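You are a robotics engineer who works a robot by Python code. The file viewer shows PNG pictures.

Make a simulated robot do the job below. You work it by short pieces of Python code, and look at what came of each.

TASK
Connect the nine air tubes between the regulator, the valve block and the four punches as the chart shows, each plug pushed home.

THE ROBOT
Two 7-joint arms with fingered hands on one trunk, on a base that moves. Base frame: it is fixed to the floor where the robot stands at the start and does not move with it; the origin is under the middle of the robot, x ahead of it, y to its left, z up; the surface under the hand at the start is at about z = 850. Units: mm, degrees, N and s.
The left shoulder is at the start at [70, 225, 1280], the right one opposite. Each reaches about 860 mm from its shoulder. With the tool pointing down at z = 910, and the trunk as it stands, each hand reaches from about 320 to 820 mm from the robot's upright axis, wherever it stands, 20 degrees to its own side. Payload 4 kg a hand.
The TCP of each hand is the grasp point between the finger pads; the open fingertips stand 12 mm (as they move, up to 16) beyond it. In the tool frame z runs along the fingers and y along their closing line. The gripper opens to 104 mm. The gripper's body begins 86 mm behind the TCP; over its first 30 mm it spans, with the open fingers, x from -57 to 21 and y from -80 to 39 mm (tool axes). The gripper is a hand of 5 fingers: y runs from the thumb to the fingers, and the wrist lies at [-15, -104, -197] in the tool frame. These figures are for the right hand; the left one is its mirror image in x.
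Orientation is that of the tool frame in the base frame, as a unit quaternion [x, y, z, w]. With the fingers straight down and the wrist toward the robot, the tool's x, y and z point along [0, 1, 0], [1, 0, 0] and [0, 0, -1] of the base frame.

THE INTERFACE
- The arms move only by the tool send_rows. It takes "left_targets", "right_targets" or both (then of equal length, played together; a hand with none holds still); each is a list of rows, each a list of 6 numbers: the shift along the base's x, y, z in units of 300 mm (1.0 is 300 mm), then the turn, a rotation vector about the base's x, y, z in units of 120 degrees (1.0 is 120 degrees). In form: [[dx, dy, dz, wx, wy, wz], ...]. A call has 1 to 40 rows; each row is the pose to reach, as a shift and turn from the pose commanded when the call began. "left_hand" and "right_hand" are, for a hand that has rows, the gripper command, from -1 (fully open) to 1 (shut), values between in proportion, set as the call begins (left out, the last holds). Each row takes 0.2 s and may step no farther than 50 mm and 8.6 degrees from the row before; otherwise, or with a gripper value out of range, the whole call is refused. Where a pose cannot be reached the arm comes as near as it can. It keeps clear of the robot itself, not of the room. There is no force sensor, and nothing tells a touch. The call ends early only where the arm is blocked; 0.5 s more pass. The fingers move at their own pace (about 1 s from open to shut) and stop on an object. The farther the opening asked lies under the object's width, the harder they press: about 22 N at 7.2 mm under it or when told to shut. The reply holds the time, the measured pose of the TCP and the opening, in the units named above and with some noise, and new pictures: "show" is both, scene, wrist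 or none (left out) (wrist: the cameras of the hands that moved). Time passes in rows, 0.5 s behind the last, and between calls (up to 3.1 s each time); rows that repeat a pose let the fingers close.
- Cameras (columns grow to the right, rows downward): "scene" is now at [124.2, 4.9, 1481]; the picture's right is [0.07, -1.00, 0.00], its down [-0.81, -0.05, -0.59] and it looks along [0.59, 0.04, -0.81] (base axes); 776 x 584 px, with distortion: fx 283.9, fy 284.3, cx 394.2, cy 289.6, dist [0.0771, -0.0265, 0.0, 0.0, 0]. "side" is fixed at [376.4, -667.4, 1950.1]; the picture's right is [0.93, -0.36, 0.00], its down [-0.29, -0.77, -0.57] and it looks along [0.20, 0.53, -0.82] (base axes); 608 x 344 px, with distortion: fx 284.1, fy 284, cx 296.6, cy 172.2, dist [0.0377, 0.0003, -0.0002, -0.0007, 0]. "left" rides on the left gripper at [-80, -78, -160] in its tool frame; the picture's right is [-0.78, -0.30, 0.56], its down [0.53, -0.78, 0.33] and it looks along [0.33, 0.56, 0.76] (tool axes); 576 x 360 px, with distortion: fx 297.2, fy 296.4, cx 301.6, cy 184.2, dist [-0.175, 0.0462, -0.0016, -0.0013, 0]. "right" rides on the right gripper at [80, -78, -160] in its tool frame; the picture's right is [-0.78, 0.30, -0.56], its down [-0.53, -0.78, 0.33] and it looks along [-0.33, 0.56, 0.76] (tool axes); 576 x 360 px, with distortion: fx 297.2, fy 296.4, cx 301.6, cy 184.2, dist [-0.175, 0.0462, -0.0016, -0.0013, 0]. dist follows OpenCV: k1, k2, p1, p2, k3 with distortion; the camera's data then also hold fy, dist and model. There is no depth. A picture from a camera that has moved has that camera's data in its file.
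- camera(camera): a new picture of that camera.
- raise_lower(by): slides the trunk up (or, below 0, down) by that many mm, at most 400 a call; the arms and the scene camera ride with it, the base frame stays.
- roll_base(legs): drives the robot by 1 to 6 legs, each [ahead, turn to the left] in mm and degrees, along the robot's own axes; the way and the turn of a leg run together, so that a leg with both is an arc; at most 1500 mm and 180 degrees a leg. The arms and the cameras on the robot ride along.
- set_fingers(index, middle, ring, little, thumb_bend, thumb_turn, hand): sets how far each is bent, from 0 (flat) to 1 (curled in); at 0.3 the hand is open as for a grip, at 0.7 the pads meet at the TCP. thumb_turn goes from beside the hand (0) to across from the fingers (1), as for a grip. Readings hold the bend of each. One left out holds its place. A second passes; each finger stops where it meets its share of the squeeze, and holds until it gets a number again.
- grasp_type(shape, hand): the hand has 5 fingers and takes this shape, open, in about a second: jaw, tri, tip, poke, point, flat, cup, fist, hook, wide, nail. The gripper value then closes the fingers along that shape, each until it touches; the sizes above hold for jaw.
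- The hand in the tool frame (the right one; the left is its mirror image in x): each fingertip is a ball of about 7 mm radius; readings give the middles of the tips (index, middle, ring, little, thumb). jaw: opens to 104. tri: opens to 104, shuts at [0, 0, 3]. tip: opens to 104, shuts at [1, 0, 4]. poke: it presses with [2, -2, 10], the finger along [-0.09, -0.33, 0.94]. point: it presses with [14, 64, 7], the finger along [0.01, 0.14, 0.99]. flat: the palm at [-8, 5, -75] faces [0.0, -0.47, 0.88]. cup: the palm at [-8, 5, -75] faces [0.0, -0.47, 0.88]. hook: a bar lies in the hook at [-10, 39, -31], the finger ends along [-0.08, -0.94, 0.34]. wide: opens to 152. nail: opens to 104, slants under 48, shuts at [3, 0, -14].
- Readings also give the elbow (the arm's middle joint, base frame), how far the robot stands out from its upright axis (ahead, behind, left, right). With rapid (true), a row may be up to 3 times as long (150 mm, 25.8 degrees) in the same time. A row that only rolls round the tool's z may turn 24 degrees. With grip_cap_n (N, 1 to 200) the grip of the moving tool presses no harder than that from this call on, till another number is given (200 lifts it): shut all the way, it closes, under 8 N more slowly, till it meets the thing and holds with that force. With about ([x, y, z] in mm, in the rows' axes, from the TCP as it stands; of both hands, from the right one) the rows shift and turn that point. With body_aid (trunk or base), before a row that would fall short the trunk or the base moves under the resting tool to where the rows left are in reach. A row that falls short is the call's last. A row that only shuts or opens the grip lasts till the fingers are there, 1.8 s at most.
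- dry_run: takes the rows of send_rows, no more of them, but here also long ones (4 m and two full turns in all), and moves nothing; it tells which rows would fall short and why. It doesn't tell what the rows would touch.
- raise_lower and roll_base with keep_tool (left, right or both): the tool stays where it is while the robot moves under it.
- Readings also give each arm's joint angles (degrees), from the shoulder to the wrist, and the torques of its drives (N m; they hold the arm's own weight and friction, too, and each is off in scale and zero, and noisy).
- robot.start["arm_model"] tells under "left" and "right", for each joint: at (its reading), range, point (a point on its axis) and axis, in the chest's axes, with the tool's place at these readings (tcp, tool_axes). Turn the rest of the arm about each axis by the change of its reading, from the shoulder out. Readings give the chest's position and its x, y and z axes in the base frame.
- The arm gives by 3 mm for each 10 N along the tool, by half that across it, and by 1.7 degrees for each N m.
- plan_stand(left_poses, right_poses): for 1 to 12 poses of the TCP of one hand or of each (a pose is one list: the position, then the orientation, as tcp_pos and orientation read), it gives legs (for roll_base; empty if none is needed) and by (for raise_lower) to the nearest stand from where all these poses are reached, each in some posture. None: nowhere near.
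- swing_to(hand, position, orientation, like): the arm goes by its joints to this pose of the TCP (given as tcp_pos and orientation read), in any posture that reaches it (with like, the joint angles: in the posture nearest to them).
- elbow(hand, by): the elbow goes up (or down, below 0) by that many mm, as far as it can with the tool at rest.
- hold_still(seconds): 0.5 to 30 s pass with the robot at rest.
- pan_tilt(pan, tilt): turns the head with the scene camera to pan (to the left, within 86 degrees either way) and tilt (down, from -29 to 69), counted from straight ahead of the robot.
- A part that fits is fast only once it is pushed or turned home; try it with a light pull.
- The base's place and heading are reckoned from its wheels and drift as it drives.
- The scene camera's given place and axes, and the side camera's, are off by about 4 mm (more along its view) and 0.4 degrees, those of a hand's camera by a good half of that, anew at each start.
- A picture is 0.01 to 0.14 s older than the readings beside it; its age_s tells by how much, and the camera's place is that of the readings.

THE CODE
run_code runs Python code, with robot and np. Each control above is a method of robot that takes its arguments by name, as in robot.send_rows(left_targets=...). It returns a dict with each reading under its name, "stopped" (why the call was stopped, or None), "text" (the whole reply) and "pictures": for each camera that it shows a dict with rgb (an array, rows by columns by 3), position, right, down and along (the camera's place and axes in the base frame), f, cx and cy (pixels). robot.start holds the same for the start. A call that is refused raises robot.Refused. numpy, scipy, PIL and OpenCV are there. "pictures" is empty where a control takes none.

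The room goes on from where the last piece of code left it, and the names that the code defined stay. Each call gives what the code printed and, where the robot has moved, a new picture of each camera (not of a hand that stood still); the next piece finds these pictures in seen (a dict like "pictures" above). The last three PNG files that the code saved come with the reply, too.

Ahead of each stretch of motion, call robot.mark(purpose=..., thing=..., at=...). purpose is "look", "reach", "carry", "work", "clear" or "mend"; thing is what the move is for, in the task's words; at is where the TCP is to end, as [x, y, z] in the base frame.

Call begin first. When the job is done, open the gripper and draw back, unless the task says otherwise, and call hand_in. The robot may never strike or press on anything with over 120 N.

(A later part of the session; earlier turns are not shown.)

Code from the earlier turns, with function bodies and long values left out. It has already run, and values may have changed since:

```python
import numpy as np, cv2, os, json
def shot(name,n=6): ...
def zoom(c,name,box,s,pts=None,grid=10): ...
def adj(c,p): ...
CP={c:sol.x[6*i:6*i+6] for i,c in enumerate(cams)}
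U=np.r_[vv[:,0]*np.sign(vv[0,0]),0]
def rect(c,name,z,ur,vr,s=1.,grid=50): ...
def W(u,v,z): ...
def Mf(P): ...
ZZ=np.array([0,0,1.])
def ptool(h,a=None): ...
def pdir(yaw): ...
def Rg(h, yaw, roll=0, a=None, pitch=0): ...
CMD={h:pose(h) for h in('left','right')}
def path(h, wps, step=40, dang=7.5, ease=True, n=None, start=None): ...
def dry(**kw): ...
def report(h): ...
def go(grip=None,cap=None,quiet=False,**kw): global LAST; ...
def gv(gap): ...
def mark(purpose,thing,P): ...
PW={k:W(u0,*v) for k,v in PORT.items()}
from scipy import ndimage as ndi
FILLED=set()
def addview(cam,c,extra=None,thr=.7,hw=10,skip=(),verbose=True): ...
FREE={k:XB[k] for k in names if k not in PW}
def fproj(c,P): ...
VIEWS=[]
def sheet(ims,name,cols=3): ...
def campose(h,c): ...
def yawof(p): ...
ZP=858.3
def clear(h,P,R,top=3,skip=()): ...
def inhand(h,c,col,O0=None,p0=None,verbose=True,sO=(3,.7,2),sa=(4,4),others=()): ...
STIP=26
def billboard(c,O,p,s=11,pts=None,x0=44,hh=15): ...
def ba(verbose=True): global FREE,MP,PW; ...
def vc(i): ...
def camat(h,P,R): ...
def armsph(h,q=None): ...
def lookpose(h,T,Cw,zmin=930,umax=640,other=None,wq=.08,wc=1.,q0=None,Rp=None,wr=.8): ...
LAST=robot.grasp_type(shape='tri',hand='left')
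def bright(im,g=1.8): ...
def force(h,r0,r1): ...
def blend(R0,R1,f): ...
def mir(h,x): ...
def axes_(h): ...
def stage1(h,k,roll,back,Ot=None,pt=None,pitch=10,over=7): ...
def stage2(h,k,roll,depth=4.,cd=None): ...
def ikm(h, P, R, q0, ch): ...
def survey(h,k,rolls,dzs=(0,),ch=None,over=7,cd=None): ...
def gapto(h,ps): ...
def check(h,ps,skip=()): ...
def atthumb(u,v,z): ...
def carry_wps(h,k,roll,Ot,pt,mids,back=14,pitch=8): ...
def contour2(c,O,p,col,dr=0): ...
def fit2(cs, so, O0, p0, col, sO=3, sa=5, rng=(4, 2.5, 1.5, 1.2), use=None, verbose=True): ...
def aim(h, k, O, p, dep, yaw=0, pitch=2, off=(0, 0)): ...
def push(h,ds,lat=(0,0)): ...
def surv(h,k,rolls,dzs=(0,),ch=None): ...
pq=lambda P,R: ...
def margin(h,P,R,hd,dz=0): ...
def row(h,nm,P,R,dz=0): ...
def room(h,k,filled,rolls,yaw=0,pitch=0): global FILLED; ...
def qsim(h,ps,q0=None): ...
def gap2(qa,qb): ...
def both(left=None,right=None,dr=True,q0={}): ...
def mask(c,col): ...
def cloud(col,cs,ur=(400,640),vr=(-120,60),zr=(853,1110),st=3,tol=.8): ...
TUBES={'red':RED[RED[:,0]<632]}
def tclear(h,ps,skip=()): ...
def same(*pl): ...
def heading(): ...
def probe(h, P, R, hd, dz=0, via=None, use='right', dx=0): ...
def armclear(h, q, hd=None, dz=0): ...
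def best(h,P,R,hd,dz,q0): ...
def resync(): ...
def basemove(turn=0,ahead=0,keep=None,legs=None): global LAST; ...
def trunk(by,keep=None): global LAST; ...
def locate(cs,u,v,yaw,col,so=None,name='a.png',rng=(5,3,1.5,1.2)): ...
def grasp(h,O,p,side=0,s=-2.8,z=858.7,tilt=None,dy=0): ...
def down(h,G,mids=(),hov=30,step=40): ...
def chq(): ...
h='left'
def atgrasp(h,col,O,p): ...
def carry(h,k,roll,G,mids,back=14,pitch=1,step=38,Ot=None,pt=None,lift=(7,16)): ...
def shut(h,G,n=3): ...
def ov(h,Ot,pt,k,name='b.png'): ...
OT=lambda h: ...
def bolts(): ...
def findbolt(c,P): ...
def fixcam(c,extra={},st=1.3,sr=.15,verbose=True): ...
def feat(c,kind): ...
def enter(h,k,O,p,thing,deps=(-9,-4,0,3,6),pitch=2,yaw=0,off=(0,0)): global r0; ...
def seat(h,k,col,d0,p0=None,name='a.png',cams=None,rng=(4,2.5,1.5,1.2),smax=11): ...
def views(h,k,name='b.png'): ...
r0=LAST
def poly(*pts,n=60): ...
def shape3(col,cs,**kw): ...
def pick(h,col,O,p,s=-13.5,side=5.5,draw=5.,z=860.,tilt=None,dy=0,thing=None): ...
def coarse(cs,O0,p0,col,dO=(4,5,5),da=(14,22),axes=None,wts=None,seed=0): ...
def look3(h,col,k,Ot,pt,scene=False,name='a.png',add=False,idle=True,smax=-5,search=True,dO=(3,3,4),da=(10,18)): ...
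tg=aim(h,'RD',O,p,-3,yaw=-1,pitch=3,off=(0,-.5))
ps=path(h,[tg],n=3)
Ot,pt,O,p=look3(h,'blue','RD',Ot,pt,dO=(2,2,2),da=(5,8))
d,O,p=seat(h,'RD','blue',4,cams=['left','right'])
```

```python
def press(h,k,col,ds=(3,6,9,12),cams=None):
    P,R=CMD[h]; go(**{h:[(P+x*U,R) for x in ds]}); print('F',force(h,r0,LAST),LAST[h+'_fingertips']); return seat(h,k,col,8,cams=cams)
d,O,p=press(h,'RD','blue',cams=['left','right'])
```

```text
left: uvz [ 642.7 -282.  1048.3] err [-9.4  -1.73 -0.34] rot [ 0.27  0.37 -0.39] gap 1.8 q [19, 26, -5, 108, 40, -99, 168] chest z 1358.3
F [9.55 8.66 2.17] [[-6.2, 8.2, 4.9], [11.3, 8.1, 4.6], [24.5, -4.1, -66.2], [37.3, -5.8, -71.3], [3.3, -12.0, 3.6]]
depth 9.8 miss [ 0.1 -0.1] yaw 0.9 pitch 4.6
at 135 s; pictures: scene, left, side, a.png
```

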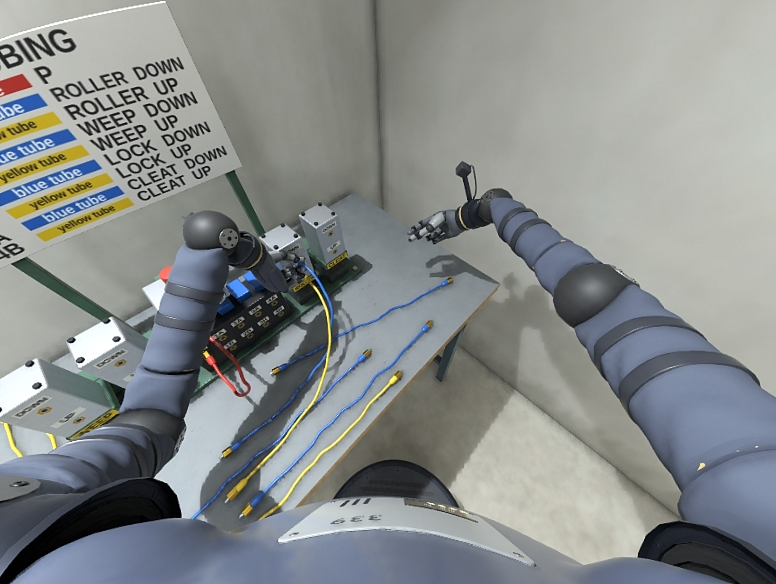

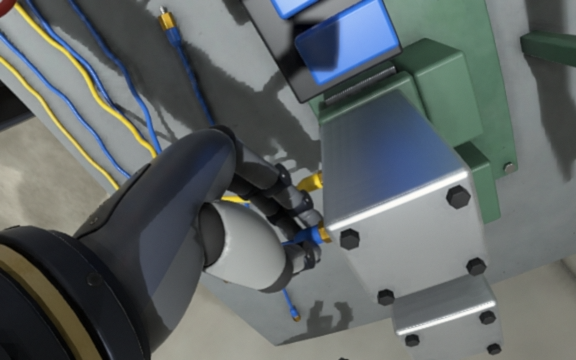

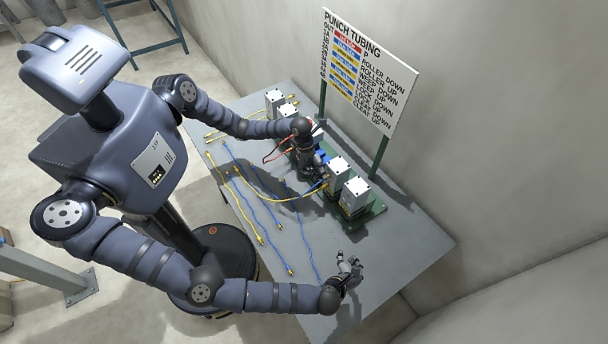

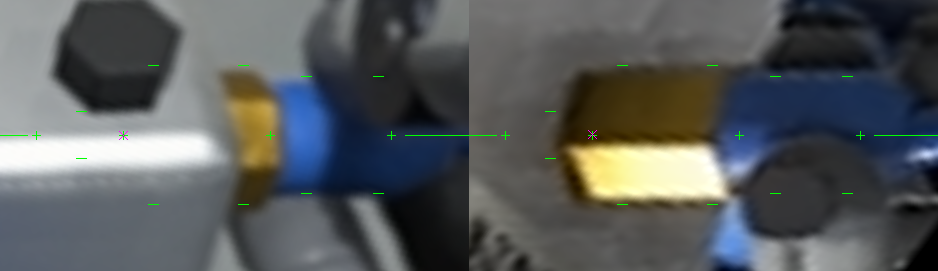

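```python
def tug(h,k,col,thing,cams=None,by=16,name='b.png'):
    P,R=CMD[h]; mark('work',thing,P-by*U); go(**{h:[(P-by/2*U,R),(P-by*U,R)]}); print('F',force(h,r0,LAST)); d,O,p=seat(h,k,col,9.5,cams=cams,name=name)
    if d>8.3: FILLED.add(k)
    return d
def tmap(ur=(300,660),vr=(-680,300),name='c.png',s=1.6,cams=('scene',)):
    cs=[adj(shot(n,8),CP[n]) for n in cams]; sheet([bright(rect(c,None,ZP,ur,vr,s,50),1.2) for c in cs],name,1); return cs[0]
tug(h,'RD','blue','blue tube, light pull at ROLLER DOWN',cams=['left','right'])
cS=tmap(); O,p=locate([cS],338,-290,-90,'yellow')
```

```text
left: uvz [ 638.15 -279.39 1047.8 ] err [ 2.05  0.89 -0.84] rot [ 0.27 -0.06  0.7 ] gap 0.5 q [18, 26, -5, 110, 39, -100, 170] chest z 1358.9
F [-3.62 -3.55  0.32]
depth 9.8 miss [ 0.2 -0.1] yaw 1.0 pitch 3.6
plug [ 337.26 -290.21  858.3 ] yaw -87.4 pitch 0.0 x [ 0.21 -0.74  0.    2.56  0.04  0.3 ] sd [0.39 0.28 0.3  1.64 0.99] n [35] cost 20.8
at 136 s; pictures: scene, right, left, side, b.png, c.png, a.png
```

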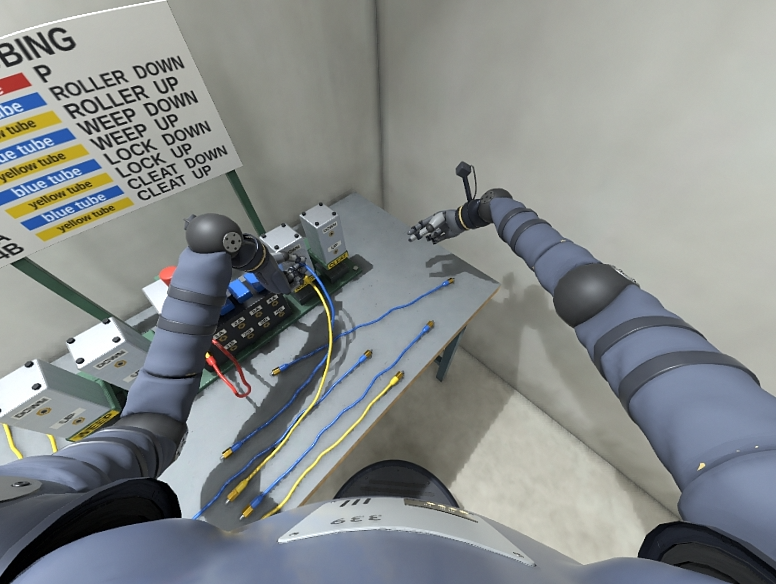

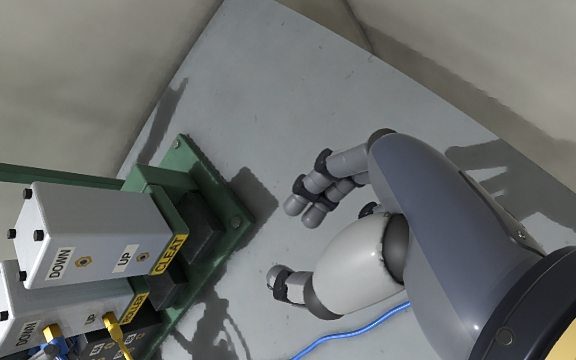

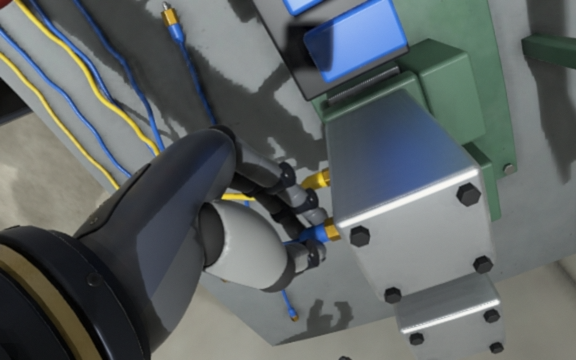

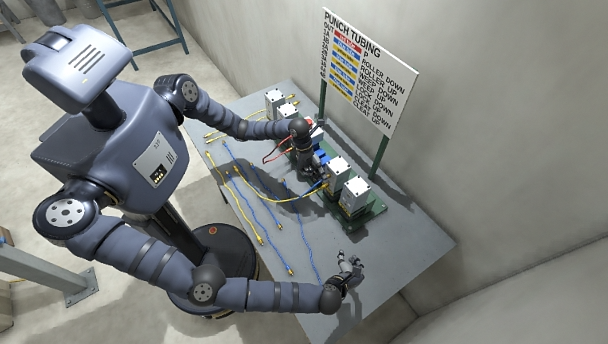

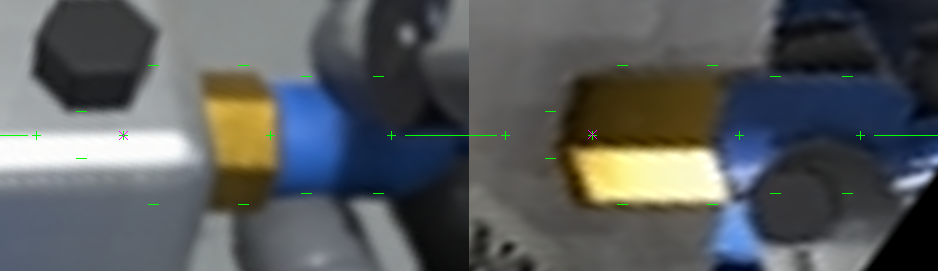

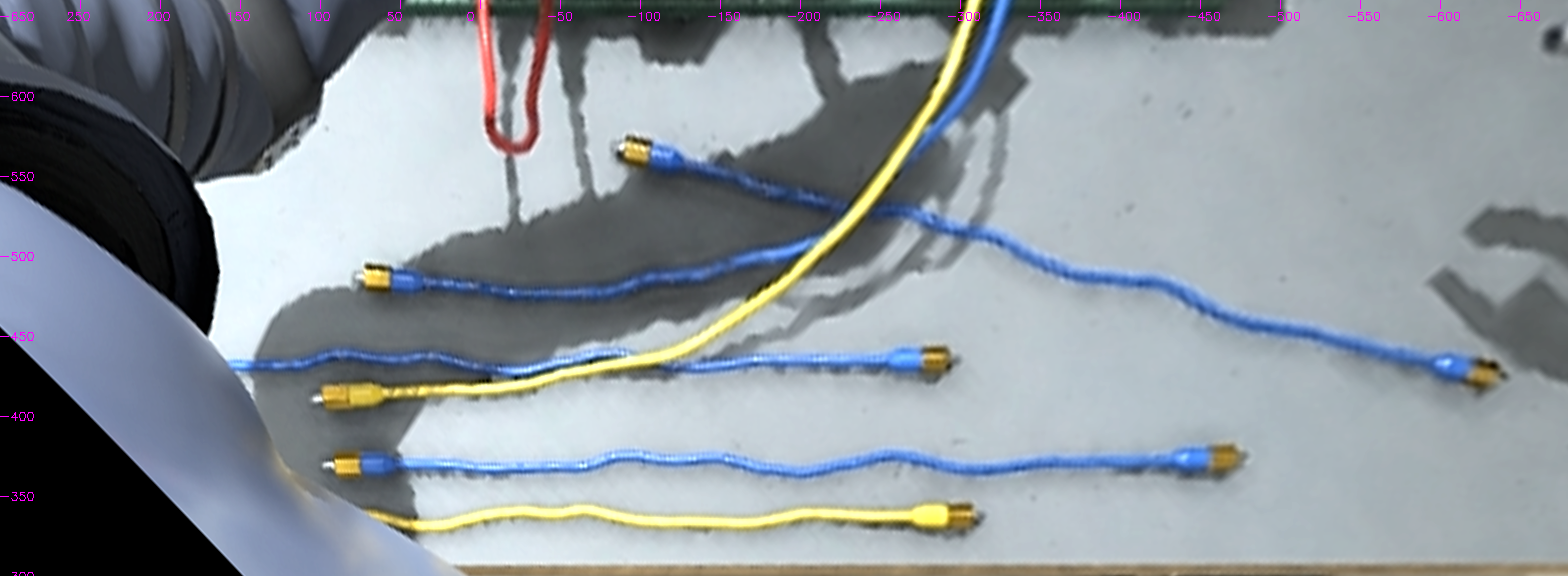

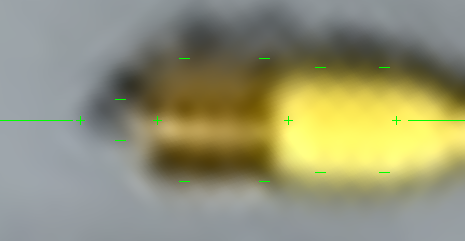

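```python
TUBES['y3']=poly((630,-285,985),(580,-280,975),(530,-258,945),(490,-215,910),(460,-170,882),(438,-110,862))
TUBES['bb']=poly((630,-285,1050),(590,-288,1035),(545,-292,990),(505,-275,925),(490,-230,885),(485,-150,860))
def leave(h,by=36,back=3):
    P0,R0=CMD[h]; return [(P0-R0[:,2]*.5,R0)],(P0-R0[:,2]*by-back*U,R0)
G=grasp(h,O,p,side=5.5,s=-13.5,z=860); l0,w0=leave(h); R0=CMD[h][1]
pl=l0+path(h,[w0,(W(500,-235,1050),blend(R0,G[1],.45)),(W(380,-265,950),blend(R0,G[1],.9)),(G[0]+ZZ*28,G[1])]); qs=both(pl+[G]); print(tclear(h,pl[3:]))
OT=lambda h:np.array([12,-2.5,3.5])@axes_(h); PT=lambda h:np.array([np.cos(.12),-np.sin(.12),0])@axes_(h)
mids=[(339,-400,900,-88,3,0),(372,-490,950,-72,14,0),(470,-485,982,-42,30,0),(575,-425,988,-12,44,0)]
ps=carry(h,'CU',48,G,mids,pt=PT(h)); q2=both(ps,dr=False,q0={'left':qs['left'][-1]}); print(tclear(h,ps),[armclear(h,q)[1] for q in q2['left'][-3:]])
print(dry(left=[pl[3],pl[8],pl[-1],G]+ps).split('\n')[0])
```

```text
left 20 margin 0 end q [  53    8 -113   99   28 -107  160] clear (-5.7, 'plugRD', 30)
arms apart 162 at 16
['every row is in reach']
{'red': (85, 2), 'y3': (75, 0), 'bb': (37, 0)}
left 20 margin 6 end q [  32   -2   -4   82    6 -104  156] clear (19.4, 'plugRD', 13)
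arms apart 8 at 7
{'red': (214, 1), 'y3': (37, 19), 'bb': (18, 19)} [(36, 'bb'), (25, 'bb'), (18, 'bb')]
every row is in reach
at 136 s; pictures: scene, side
```

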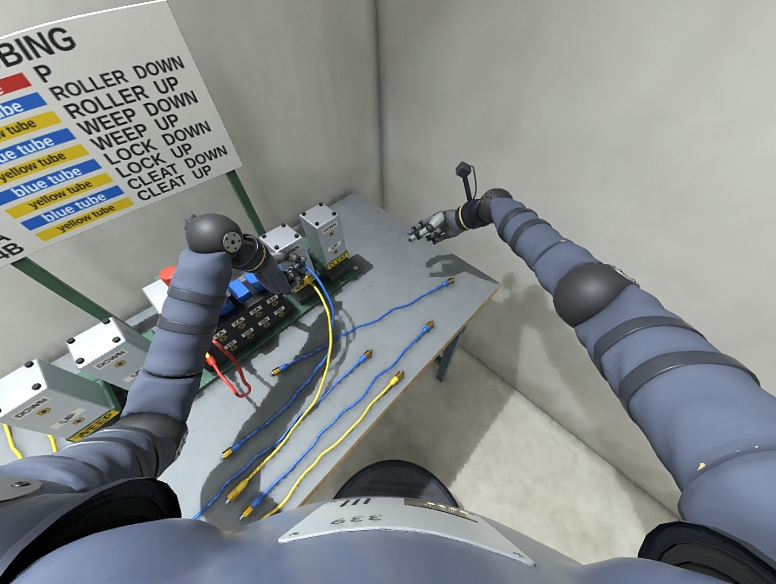

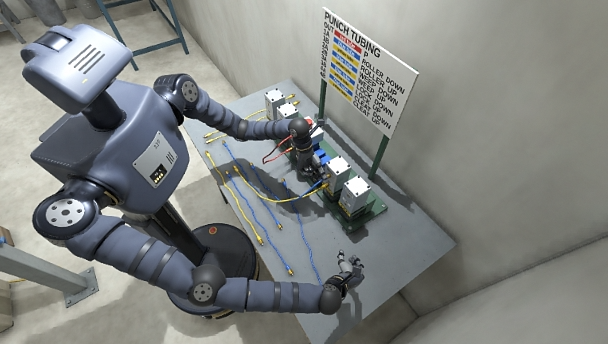

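```python
mids=[(339,-400,893,-88,8,0),(370,-480,920,-75,24,0),(470,-470,962,-44,40,0),(575,-420,986,-12,46,0)]
ps=carry(h,'CU',48,G,mids,pt=PT(h)); q2=both(ps,dr=False,q0={'left':qs['left'][-1]}); print(dry(left=[pl[3],pl[8],pl[-1],G]+ps).split('\n')[0])
mark('reach','yellow tube for CLEAT UP, right plug',G[0]); go(left=pl,grip=gv(28))
O,p=atgrasp(h,'yellow',O,p)
```

```text
left 20 margin 6 end q [  32   -2   -4   82    6 -104  156] clear (19.4, 'plugRD', 13)
arms apart 38 at 8
every row is in reach
left: uvz [ 342.16 -277.73  887.5 ] err [ 0.11 -1.97 -0.5 ] rot [ 0.04 -0.26  0.13] gap 27.6 q [52, 9, -108, 103, 27, -112, 156] chest z 1358.8
plug [ 337.89 -290.16  858.3 ] yaw -87.2 in hand [11.23 -3.83 26.31] [0.09 0.07] tips z [np.float64(882.0), np.float64(879.7), np.float64(881.3)]
at 141 s; pictures: scene, left, side, a.png
```

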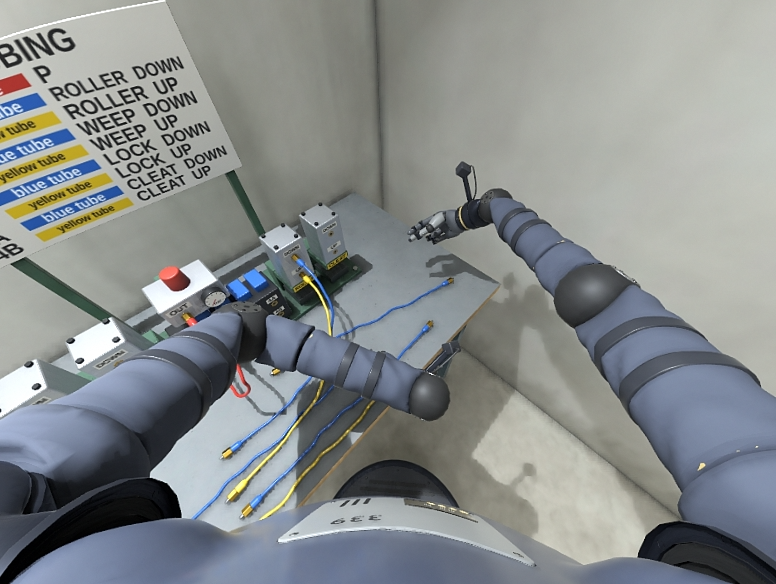

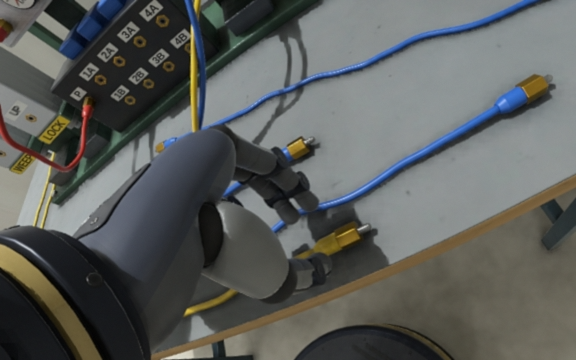

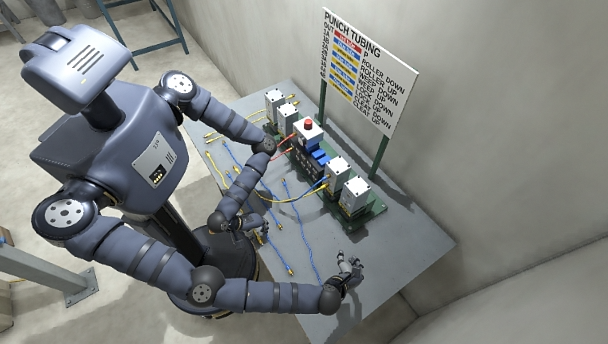

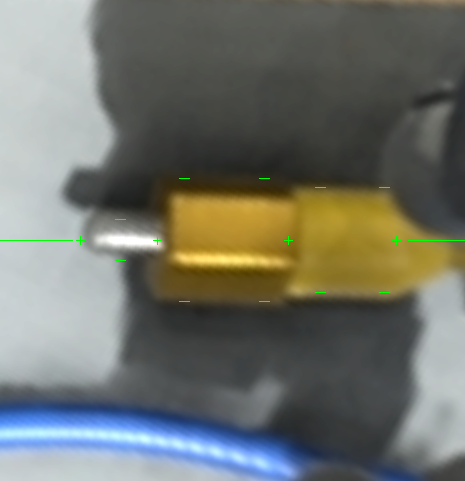

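```python
def pick(h,col,O,p,s=-13.5,side=2.5,draw=4.,z=860.6,tilt=None,dy=0,gap=22):
    G=grasp(h,O,p,side=side,s=s,z=z,tilt=tilt,dy=dy); P0,R0=CMD[h]
    go(**{h:[(G[0]*[1,1,0]+ZZ*(z+(P0[2]-z)*f),G[1]) for f in(.55,.18,0)]},grip=gv(gap)); c0=shot(h,3)
    G2=(G[0]-draw*G[1][:,1],G[1]); go(**{h:[G2]*3},grip=1); print(LAST[h+'_bend'],LAST[h+'_fingertips'])
    c1=shot(h,5); ax=axes_(h); Ot,pt,O,p=inhand(h,c1,col,np.array([-s-1,0,3.5])@ax,np.array(ptool(h,tilt)),sO=(3,3,.5),sa=(8,1))
    x=240 if h=='left' else 186; sheet([bright(zoom(c,None,(x,140,x+150,290),4,grid=0),1.5) for c in(c0,c1)],'a.png',2)
    return G2,Ot,pt
G2,Ot,pt=pick(h,'yellow',O,p)
```

```text
left: uvz [ 337.5  -277.03  861.4 ] err [-2.13 -1.19  0.8 ] rot [-0.05 -0.33  0.07] gap 21.7 q [50, 8, -110, 99, 25, -109, 157] chest z 1357.8
left: uvz [ 336.62 -277.35  862.6 ] err [ 0.98 -1.32  2.07] rot [-0.22 -0.48  0.08] gap 6.3 q [50, 8, -110, 99, 25, -110, 157] chest z 1357.7
[0.64, 0.66, 0.95, 0.96, 0.68, 1.0] [[-8.7, 12.6, 4.4], [8.3, 12.1, 4.2], [24.7, -6.7, -55.3], [37.5, -8.1, -62.3], [-0.1, -10.8, 2.9]]
plug [ 337.73 -289.87  858.24] yaw -88.8 pitch -0.4 x [ 0.24  0.95  0.06 -1.68  0.51  0.08] sd [0.18 0.25 0.49 0.67 0.86] n [29] cost 17.8
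left in hand (p,y,d): joint [12.74  0.95  3.56] dir deg [-1.68  0.5 ] | index [ 9.11 12.6   3.47] middle [-7.82 12.1   5.04] thumb [  0.4  -10.8    2.87]
at 143 s; pictures: scene, left, side, a.png
```

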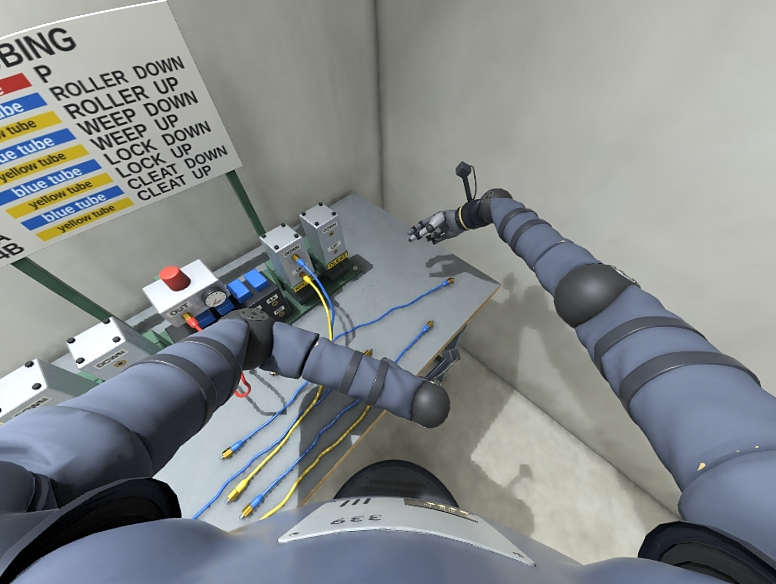

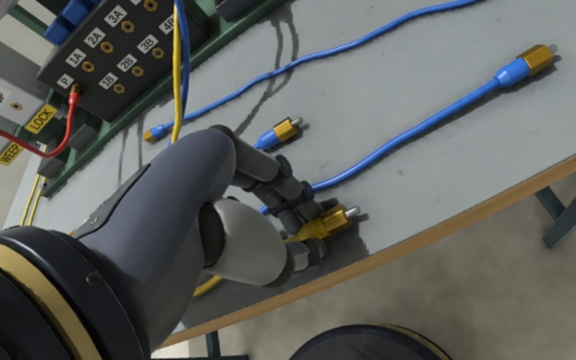

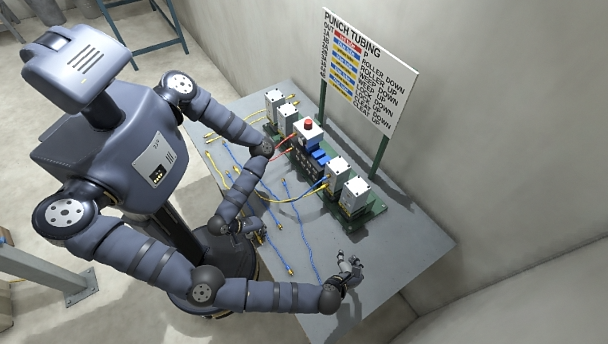

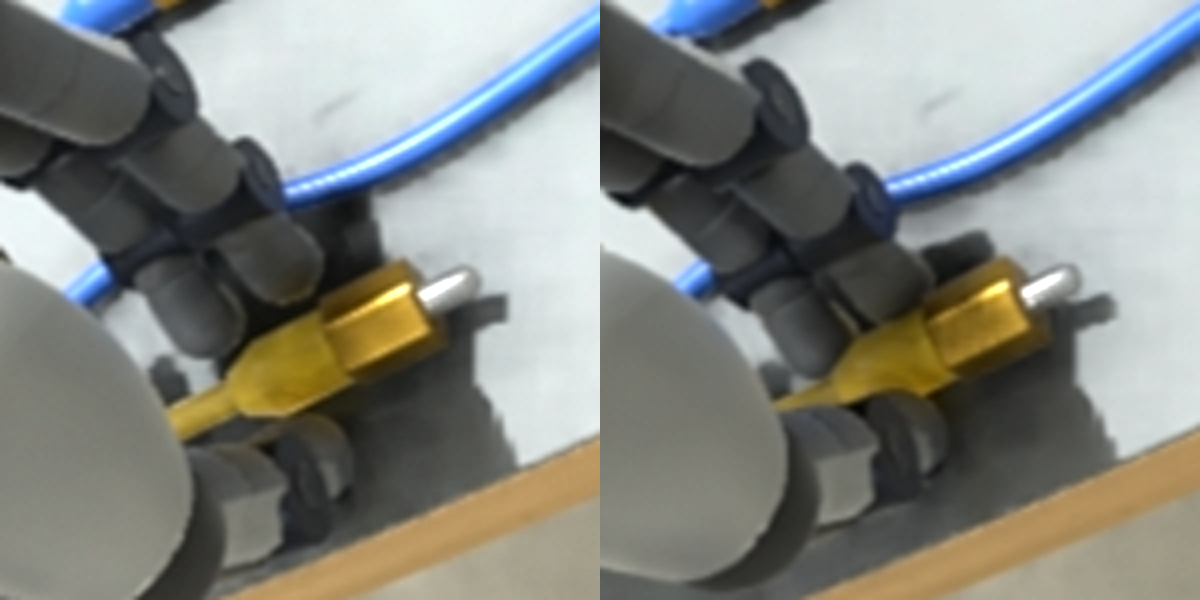

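```python
OT=lambda h:np.array([12.5,-1,3.5])@axes_(h); PT=lambda h:np.array([np.cos(.09),-np.sin(.09),0])@axes_(h)
ps=carry(h,'CU',48,G2,mids,pt=PT(h),back=15,pitch=2); mark('carry','yellow tube, plug to CLEAT UP',ps[-1][0]); go(left=ps); print(LAST['left_fingertips'])
Ot,pt,O,p=look3(h,'yellow','CU',OT(h),PT(h),add=True)
```

```text
left: uvz [ 613.55 -393.87  983.8 ] err [-1.56 -1.45 -2.2 ] rot [ 0.23  0.18 -0.18] gap 0.2 q [36, 15, -27, 82, 28, -98, 172] chest z 1357.8
[[-8.8, 7.3, 4.7], [9.3, 5.8, 5.1], [24.4, -7.3, -56.0], [36.2, -8.8, -62.0], [0.2, -3.9, 3.3]]
tip-port [-12.3  -19.35   6.62] yaw -22.9 pitch 18.5 | in hand [17.95 -8.75  8.4 ] [-32.62   4.39] | shifts [0.4, 0.2, 0.0] bolts 1 [-0.91  0.65 -0.51] ports [2, 3]
at 147 s; pictures: scene, left, side, a.png
```

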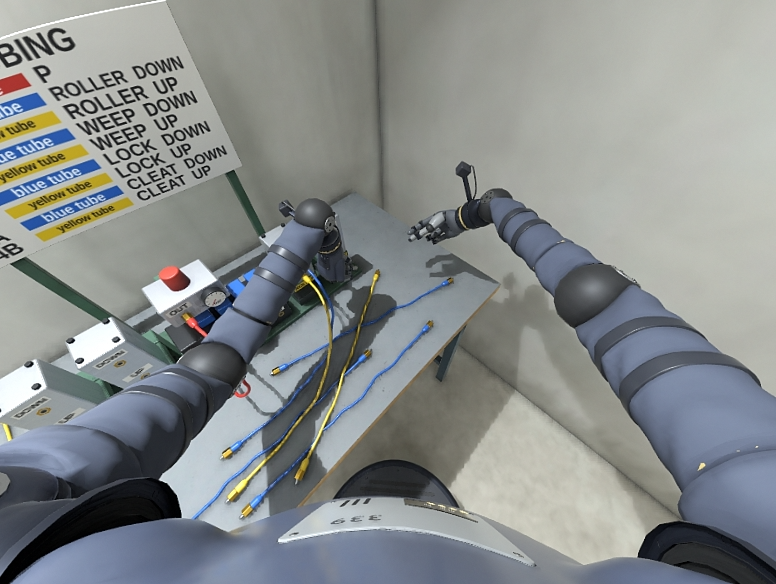

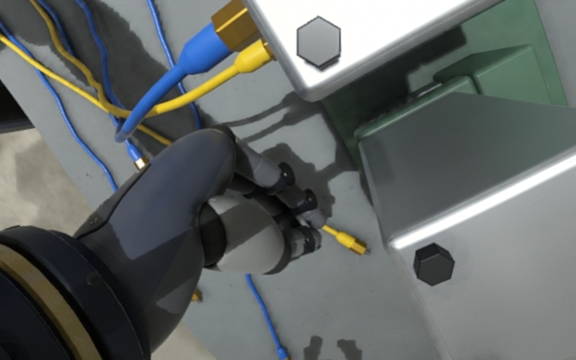

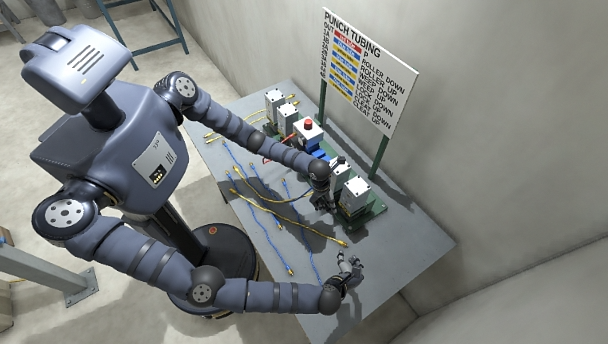

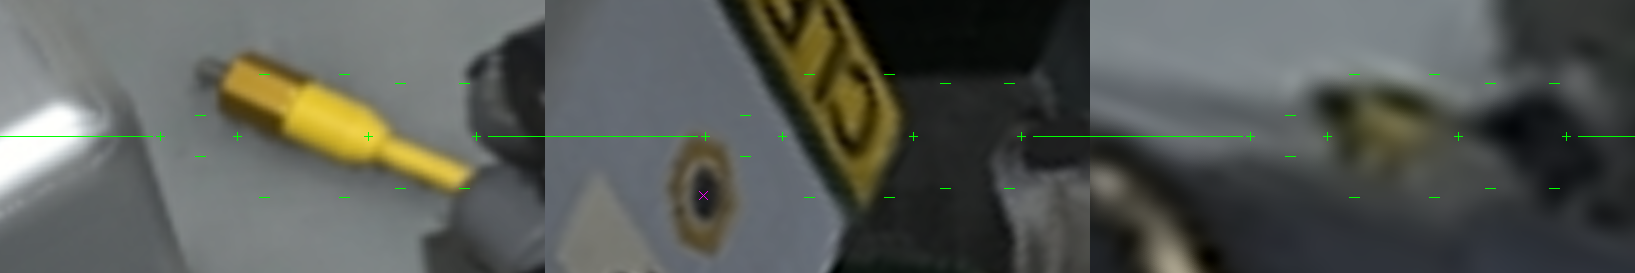

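```python
cS=tmap(ur=(300,680),vr=(-680,200),cams=('scene','left'),s=1.5)
```

```text
at 147 s; pictures: c.png
```

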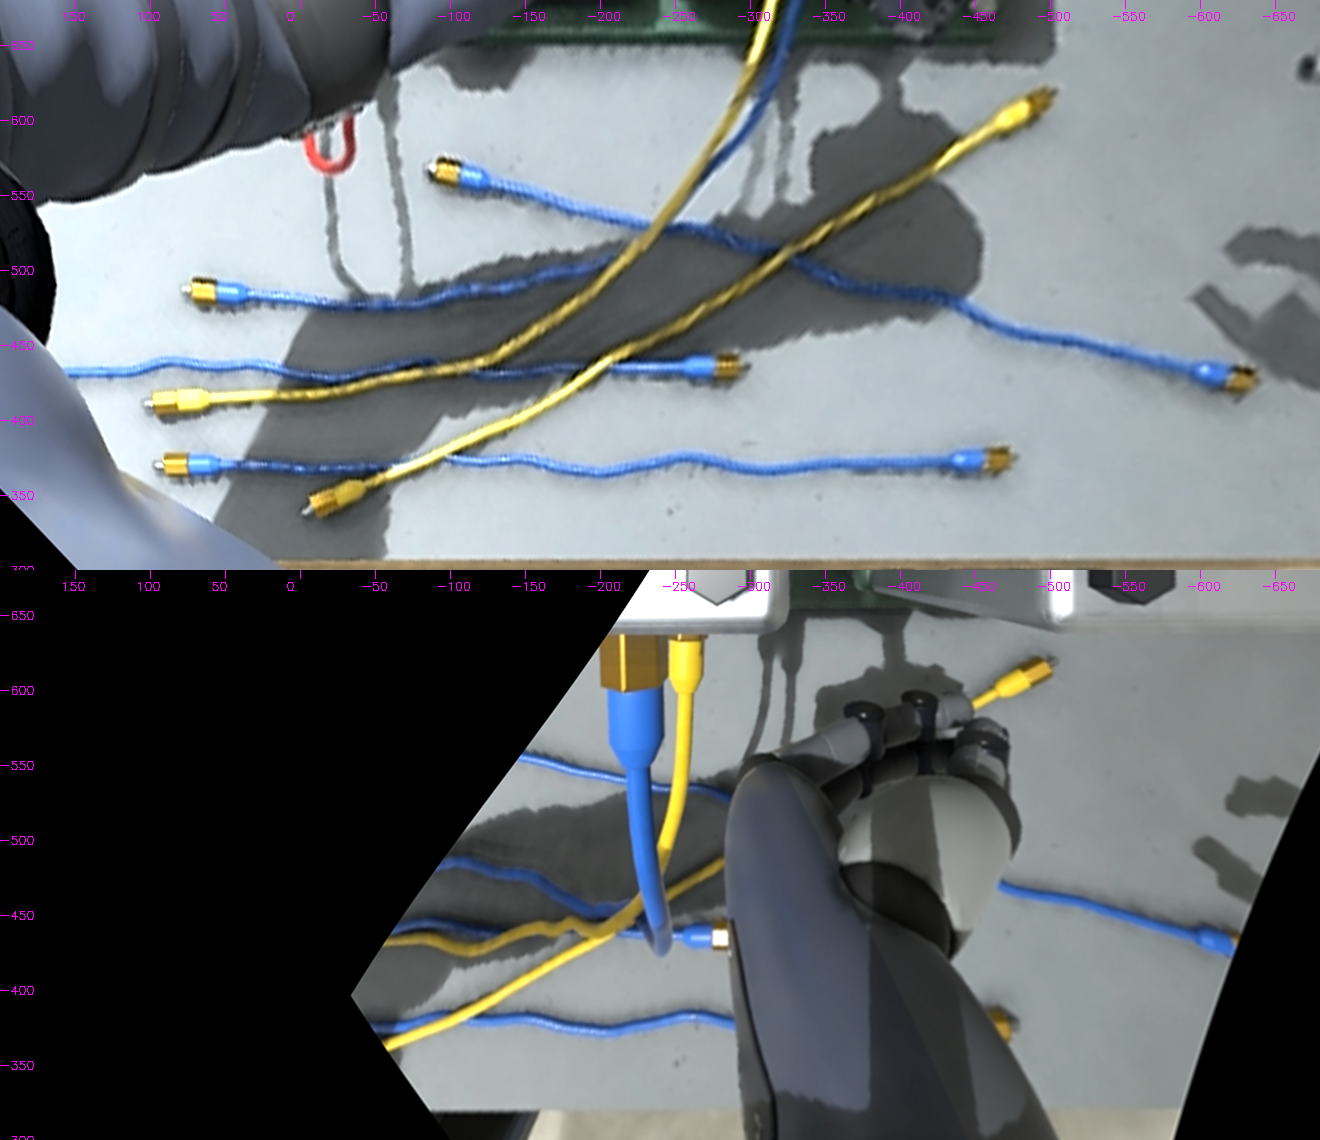

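```python
cL=adj(shot('left',6),CP['left']); O,p=locate([cL,cS],609,-481,-60,'yellow')
G=grasp(h,O,p,side=2.5,s=-6.5,z=860.6); R0=CMD[h][1]
pl=path(h,[(W(595,-440,945),blend(R0,G[1],.7)),(G[0]+ZZ*28,G[1])]); qs=both(pl+[G]); print(tclear(h,pl))
for hd,dz in((-55,0),(-55,-30),(-60,0),(-52,-40)):
    Gb=grasp(h,W(429,-618,ZP),pdir(-100),side=2.5,s=-6.5,z=858)
    print(hd,dz,'Y4',probe(h,*G,hd,dz),'Ba',probe(h,*Gb,hd,dz),[(k,probe(h,*stage1(h,k,ro,-20,OT(h),ptool(h),0),hd,dz)) for k,ro in(('CU',50),('CD',62))])
```

```text
plug [ 608.17 -482.29  857.78] yaw -61.9 pitch 0.1 x [ 0.7  -1.37 -0.52 -1.92  0.06  0.17  0.17] sd [0.25 0.16 0.26 0.89 0.9 ] n [34, 35] cost 56.0
left 13 margin -24 end q [ 61 -15 -84   7  32 -70 121] clear (15.3, 'plate', 22)
arms apart 3 at 12
['left hand would fall short: row 11, 12, 13 (row 11: joint 4 at its end (1 is at the shoulder); short by 12.0 mm and 3.0 degrees; the last pose is in reach with the trunk moved by -100.0 mm; with body_aid the robot looks for a place from which the rows are in reach)']
{'red': (242, 0), 'y3': (42, 0), 'bb': (22, 0)}
-55 0 Y4 ok Ba ok [('CU', 'ok'), ('CD', 'ok')]
-55 -30 Y4 ok Ba ok [('CU', 'ok'), ('CD', 'ok')]
-60 0 Y4 ok Ba ok [('CU', 'ok'), ('CD', 'ok')]
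-52 -40 Y4 ok Ba ok [('CU', 'ok'), ('CD', 'ok')]
at 147 s; pictures: scene, side, a.png
```

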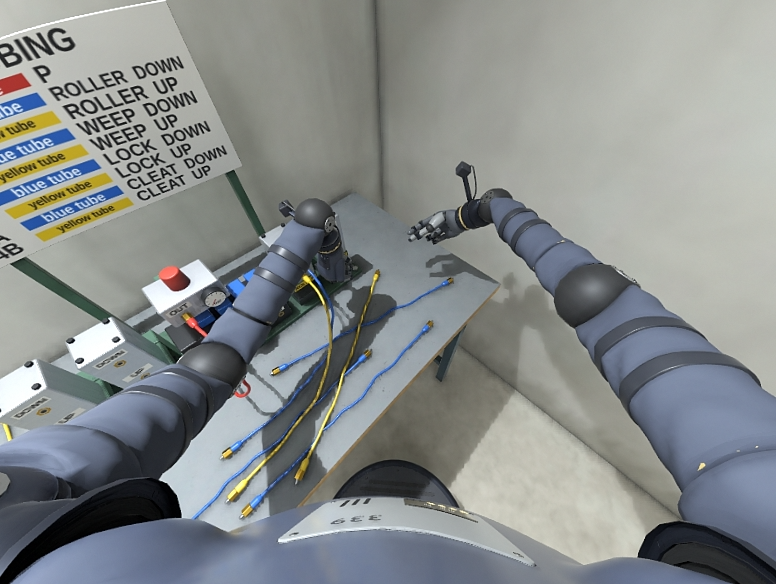

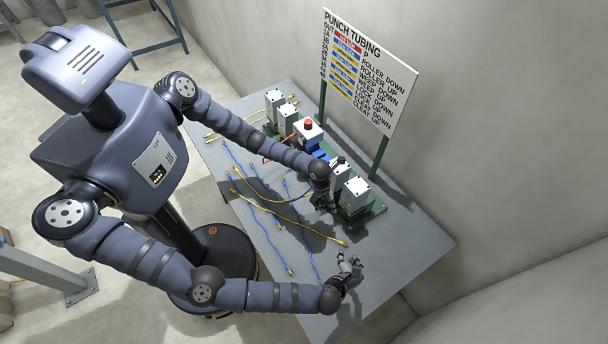

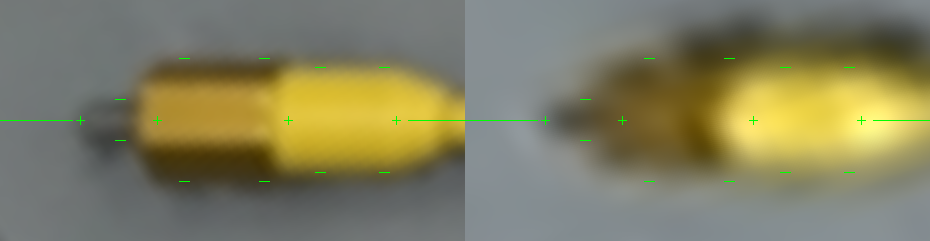

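```python
ok=True
for hd in(-38,-44,-50,-55):
    a=armclear('left',LAST['left_joint angles'],hd); b=armclear('right',LAST['right_joint angles'],hd); print(hd,a,b); ok&=a[0][0]>15 and a[1][0]>5
for k,ro in(('CU',50),('CU',56),('CD',62),('CD',70)):
    q,e,m=ikm(h,*stage1(h,k,ro,-10,np.array([6,0,4])@axes_(h),ptool(h),0),[60,5,-65,70,35,-95,145],np.array([88,0,1359,-55])); print(k,ro,q.round(),round(e),round(m),armclear(h,q,-55))
Om=Mf(O); ym=yawof(p)
if ok:
    mark('mend','yellow tube for CLEAT UP, dropped plug',O+40*ZZ); basemove(-17.3); print(report('left')); print(report('right'))
```

```text
-38 ((39, 'C'), (23, 'bb'), 965) ((179, 'C'), (254, 'bb'), 990)
-44 ((49, 'C'), (36, 'red'), 965) ((251, 'C'), (306, 'bb'), 990)
-50 ((71, 'C'), (57, 'red'), 965) ((323, 'C'), (359, 'bb'), 990)
-55 ((112, 'C'), (84, 'red'), 965) ((381, 'plate'), (404, 'bb'), 990)
CU 50 [  19.   21.    6.   96.   21. -102.  158.] 0 13 ((5, 'C'), (12, 'red'), 967)
CU 56 [ 15.  19.  10.  98.  23. -97. 156.] 0 16 ((6, 'C'), (11, 'bb'), 964)
CD 62 [  16.   21.   13.  106.   27. -102.  158.] 0 13 ((6, 'C'), (13, 'red'), 1026)
CD 70 [ 12.  19.  17. 108.  30. -94. 155.] 0 17 ((6, 'C'), (16, 'bb'), 1015)
base [90.7, 0.2, -55.7] stopped None
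scene 1 {'CD': [-0.8, 0.5]}
rms 0.47 MP [ 667.01   12.39  -64.88   44.01  950.76  898.8   -20.92  940.65  -50.83 1067.43] EP [array([-0.82, -2.38,  0.18])] L [ 0.72  3.48 -3.44 -0.13  0.08  0.17] R [ 1.14 -0.31  4.55  0.05  0.19  0.17] last [-0.01  0.   -0.01 -0.   -0.   -0.  ]
left: uvz [ 469.66 -539.89  984.5 ] err [0. 0. 0.] rot [0. 0. 0.] gap 0.2 q [36, 15, -27, 82, 28, -98, 172] chest z 1358.6
right: uvz [ 343.61 -674.58 1017.9 ] err [0. 0. 0.] rot [0. 0. 0.] gap 32.3 q [64, 8, -61, 27, 102, -54, 32] chest z 1358.6
at 149 s; pictures: scene, right, left, side
```

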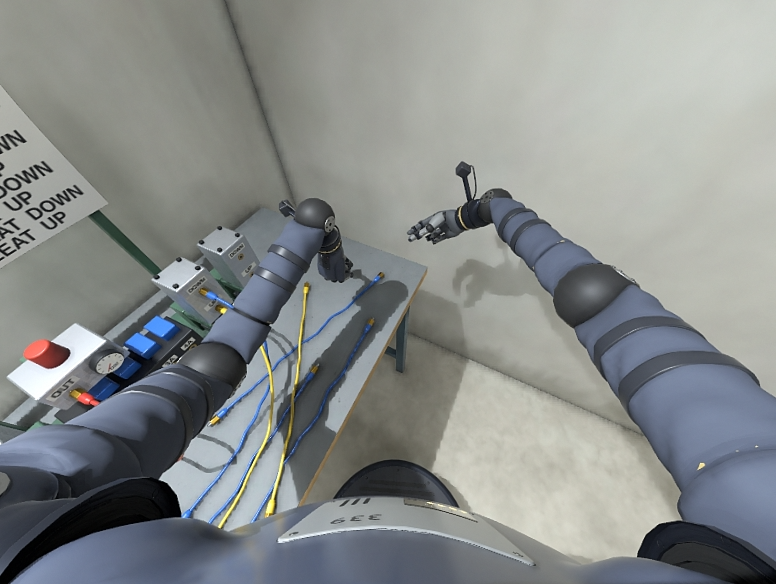

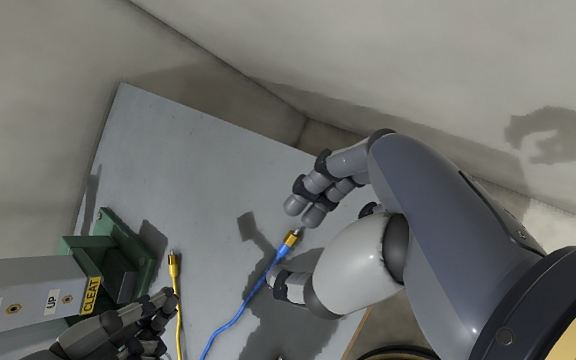

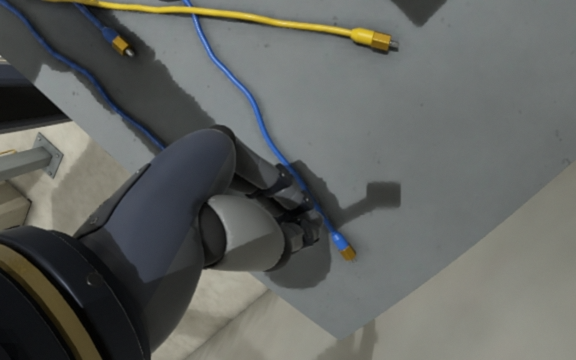

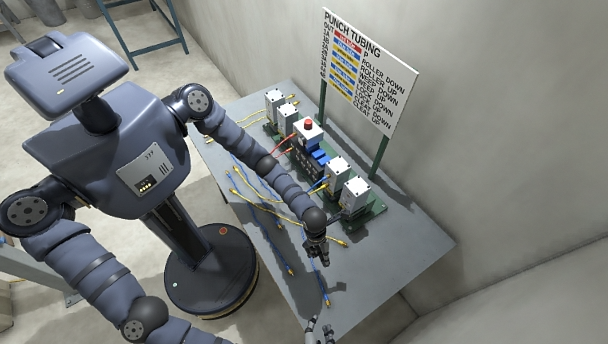

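```python
def boltobs(cam,c,far=900):
    cc=adj(c,CP[cam]); o={}
    for k,P in FREE.items():
        if k[0] in 'wlrc' and k[1] in 'FB' and np.linalg.norm(P-cc['position'])<far and cc['position'][2]>1150:
            q=findbolt(cc,P)
            if q is not None: o[k]=q
    return o
c=VIEWS[-1]['c']; VIEWS[-1]['obs'].update(boltobs('scene',c)); addview('right',shot('right',8),hw=8); ba(True); print({k:e.round(1).tolist() for k,e in VIEWS[-2]['e'].items()})
cL=adj(shot('left',6),CP['left']); cS=vc(len(VIEWS)-2); cR=vc(len(VIEWS)-1)
O,p=locate([cL,cS,cR],Om[0]-1.3,Om[1]-4.8,ym,'yellow')
Ob,pb=locate([cL,cS,cR],428,-623,-103,'blue',name='b.png')
OT=lambda h:np.array([6,0.5,4.])@axes_(h); PT=lambda h:ptool(h)
G=grasp(h,O,p,side=2.5,s=-6.5,z=860.6); Gb=grasp(h,Ob,pb,side=2.5,s=-6.5,z=860.6)
qq=[ikm(h,P_,R_,LAST['left_joint angles'],chq())[0] for P_,R_ in(G,Gb,(Gb[0]+80*ZZ,Gb[1]),stage1(h,'CU',54,0,OT(h),ptool(h),0),stage1(h,'CD',66,0,OT(h),ptool(h),0),(W(520,-520,990),Rg(h,-55,35)))]
oth=np.vstack([armsph(h,q) for q in qq])
PL,RL,qL=lookpose('right',(PW['CU']+PW['CD'])/2-25*U,W(380,-680,1250),other=oth,Rp=CMD['right'][1],zmin=920,wr=.3)
cc=camat('right',PL,RL); print({k:fproj(cc,PW[k][None])[0].round() for k in('CU','CD','A4')})
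```

```text
right 2 {'CD': [0.2, -0.6], 'CU': [-0.0, -0.4]}
rms 0.46 MP [ 667.32   12.28  -63.27   44.01  950.77  898.81  -19.31  940.66  -49.22 1067.43] EP [array([-0.87, -1.95,  0.07])] L [ 0.73  3.47 -3.44 -0.13  0.08  0.17] R [ 1.13 -0.32  4.56  0.05  0.2   0.17] last [ 0.02 -0.04  0.07  0.01  0.01  0.  ]
{'CD': [0.1, 0.1], 'cBL': [-0.0, 0.1], 'cBR': [-0.1, -0.1], 'cFL': [0.0, -0.1], 'cFR': [-0.1, -0.1], 'rFL': [0.0, 0.1], 'rFR': [-0.1, 0.1]}
plug [ 604.58 -485.02  858.43] yaw -61.3 pitch 0.0 x [-2.9  -1.04  0.13  0.58  0.01  0.37  0.34  0.54] sd [0.18 0.11 0.18 0.64 0.81] n [31, 35, 35] cost 75.7
plug [ 427.18 -618.31  857.59] yaw -103.7 pitch 0.0 x [-4.38 -1.86 -0.71 -0.66  0.01 -0.    0.28 -0.  ] sd [0.2  0.09 0.18 0.57 0.81] n [29, 32, 33] cost 61.1
look q [ 74.   3. -67.  37.  98. -46.  31.] tcp [ 444.52 -650.92 1135.08] cam [ 354.18 -652.5  1308.6 ] px [[109.45 310.83]] z [ 0.62  0.51 -0.59] y [ 0.5  -0.84 -0.21] pen [ 0.    0.   33.28  0.  ] turn 23.462580735892256
{'CU': array([122., 301.]), 'CD': array([ 84., 294.]), 'A4': array([ 62., 391.])}
at 149 s; pictures: a.png, b.png
```

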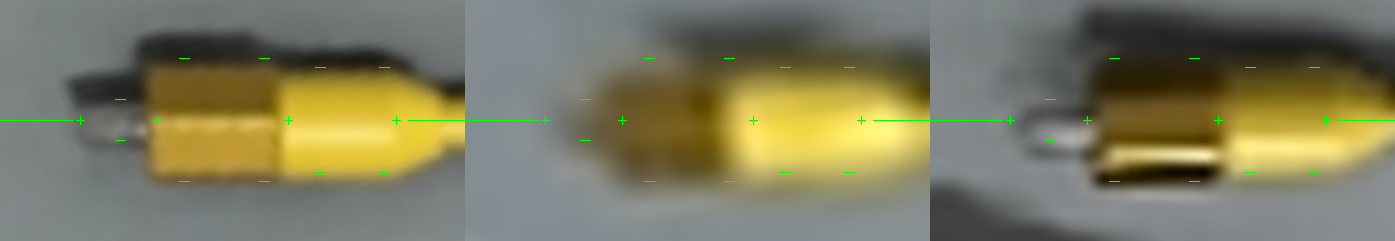

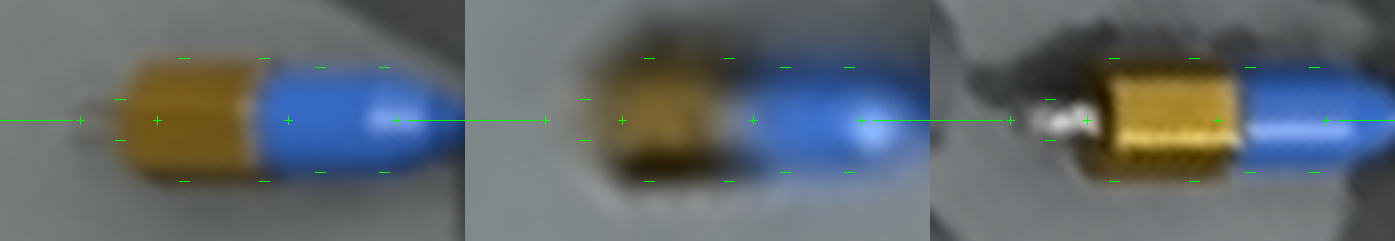

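```python
R0=CMD[h][1]; pl=path(h,[(W(560,-505,930),blend(R0,G[1],.75)),(G[0]+ZZ*26,G[1])]); pr=path('right',[(PL,RL)],step=25)
qs=both(pl+[G],pr)
if gap2(qs['left'],qs['right']).min()>25:
    mark('mend','yellow tube for CLEAT UP, dropped plug',G[0]); go(left=pl,right=pr,grip={'left':gv(24)})
    O,p=atgrasp(h,'yellow',O,p)
```

```text
left 12 margin 10 end q [ 54  18 -75  44  30 -88 133] clear (17.3, 'plate', 22)
right 8 margin 22 end q [ 73   3 -64  37  95 -47  31] clear (300.1, 'C', 30)
arms apart 87 at 7
['every row is in reach']
left: uvz [ 602.5  -477.73  884.9 ] err [-0.75 -0.22 -1.7 ] rot [-0.1   0.1  -0.02] gap 23.4 q [48, 18, -56, 51, 14, -95, 126] chest z 1358.1
right: uvz [ 444.09 -650.71 1132.3 ] err [-0.43  0.21 -2.78] rot [ 0.09 -0.23 -0.1 ] gap 32.3 q [72, 2, -62, 37, 93, -48, 31] chest z 1358.1
plug [ 602.92 -485.62  858.44] yaw -60.3 in hand [ 7.22 -1.75 25.5 ] [ 1.08 -0.07] tips z [np.float64(881.6), np.float64(879.2), np.float64(880.9)]
at 152 s; pictures: scene, right, left, side, a.png
```

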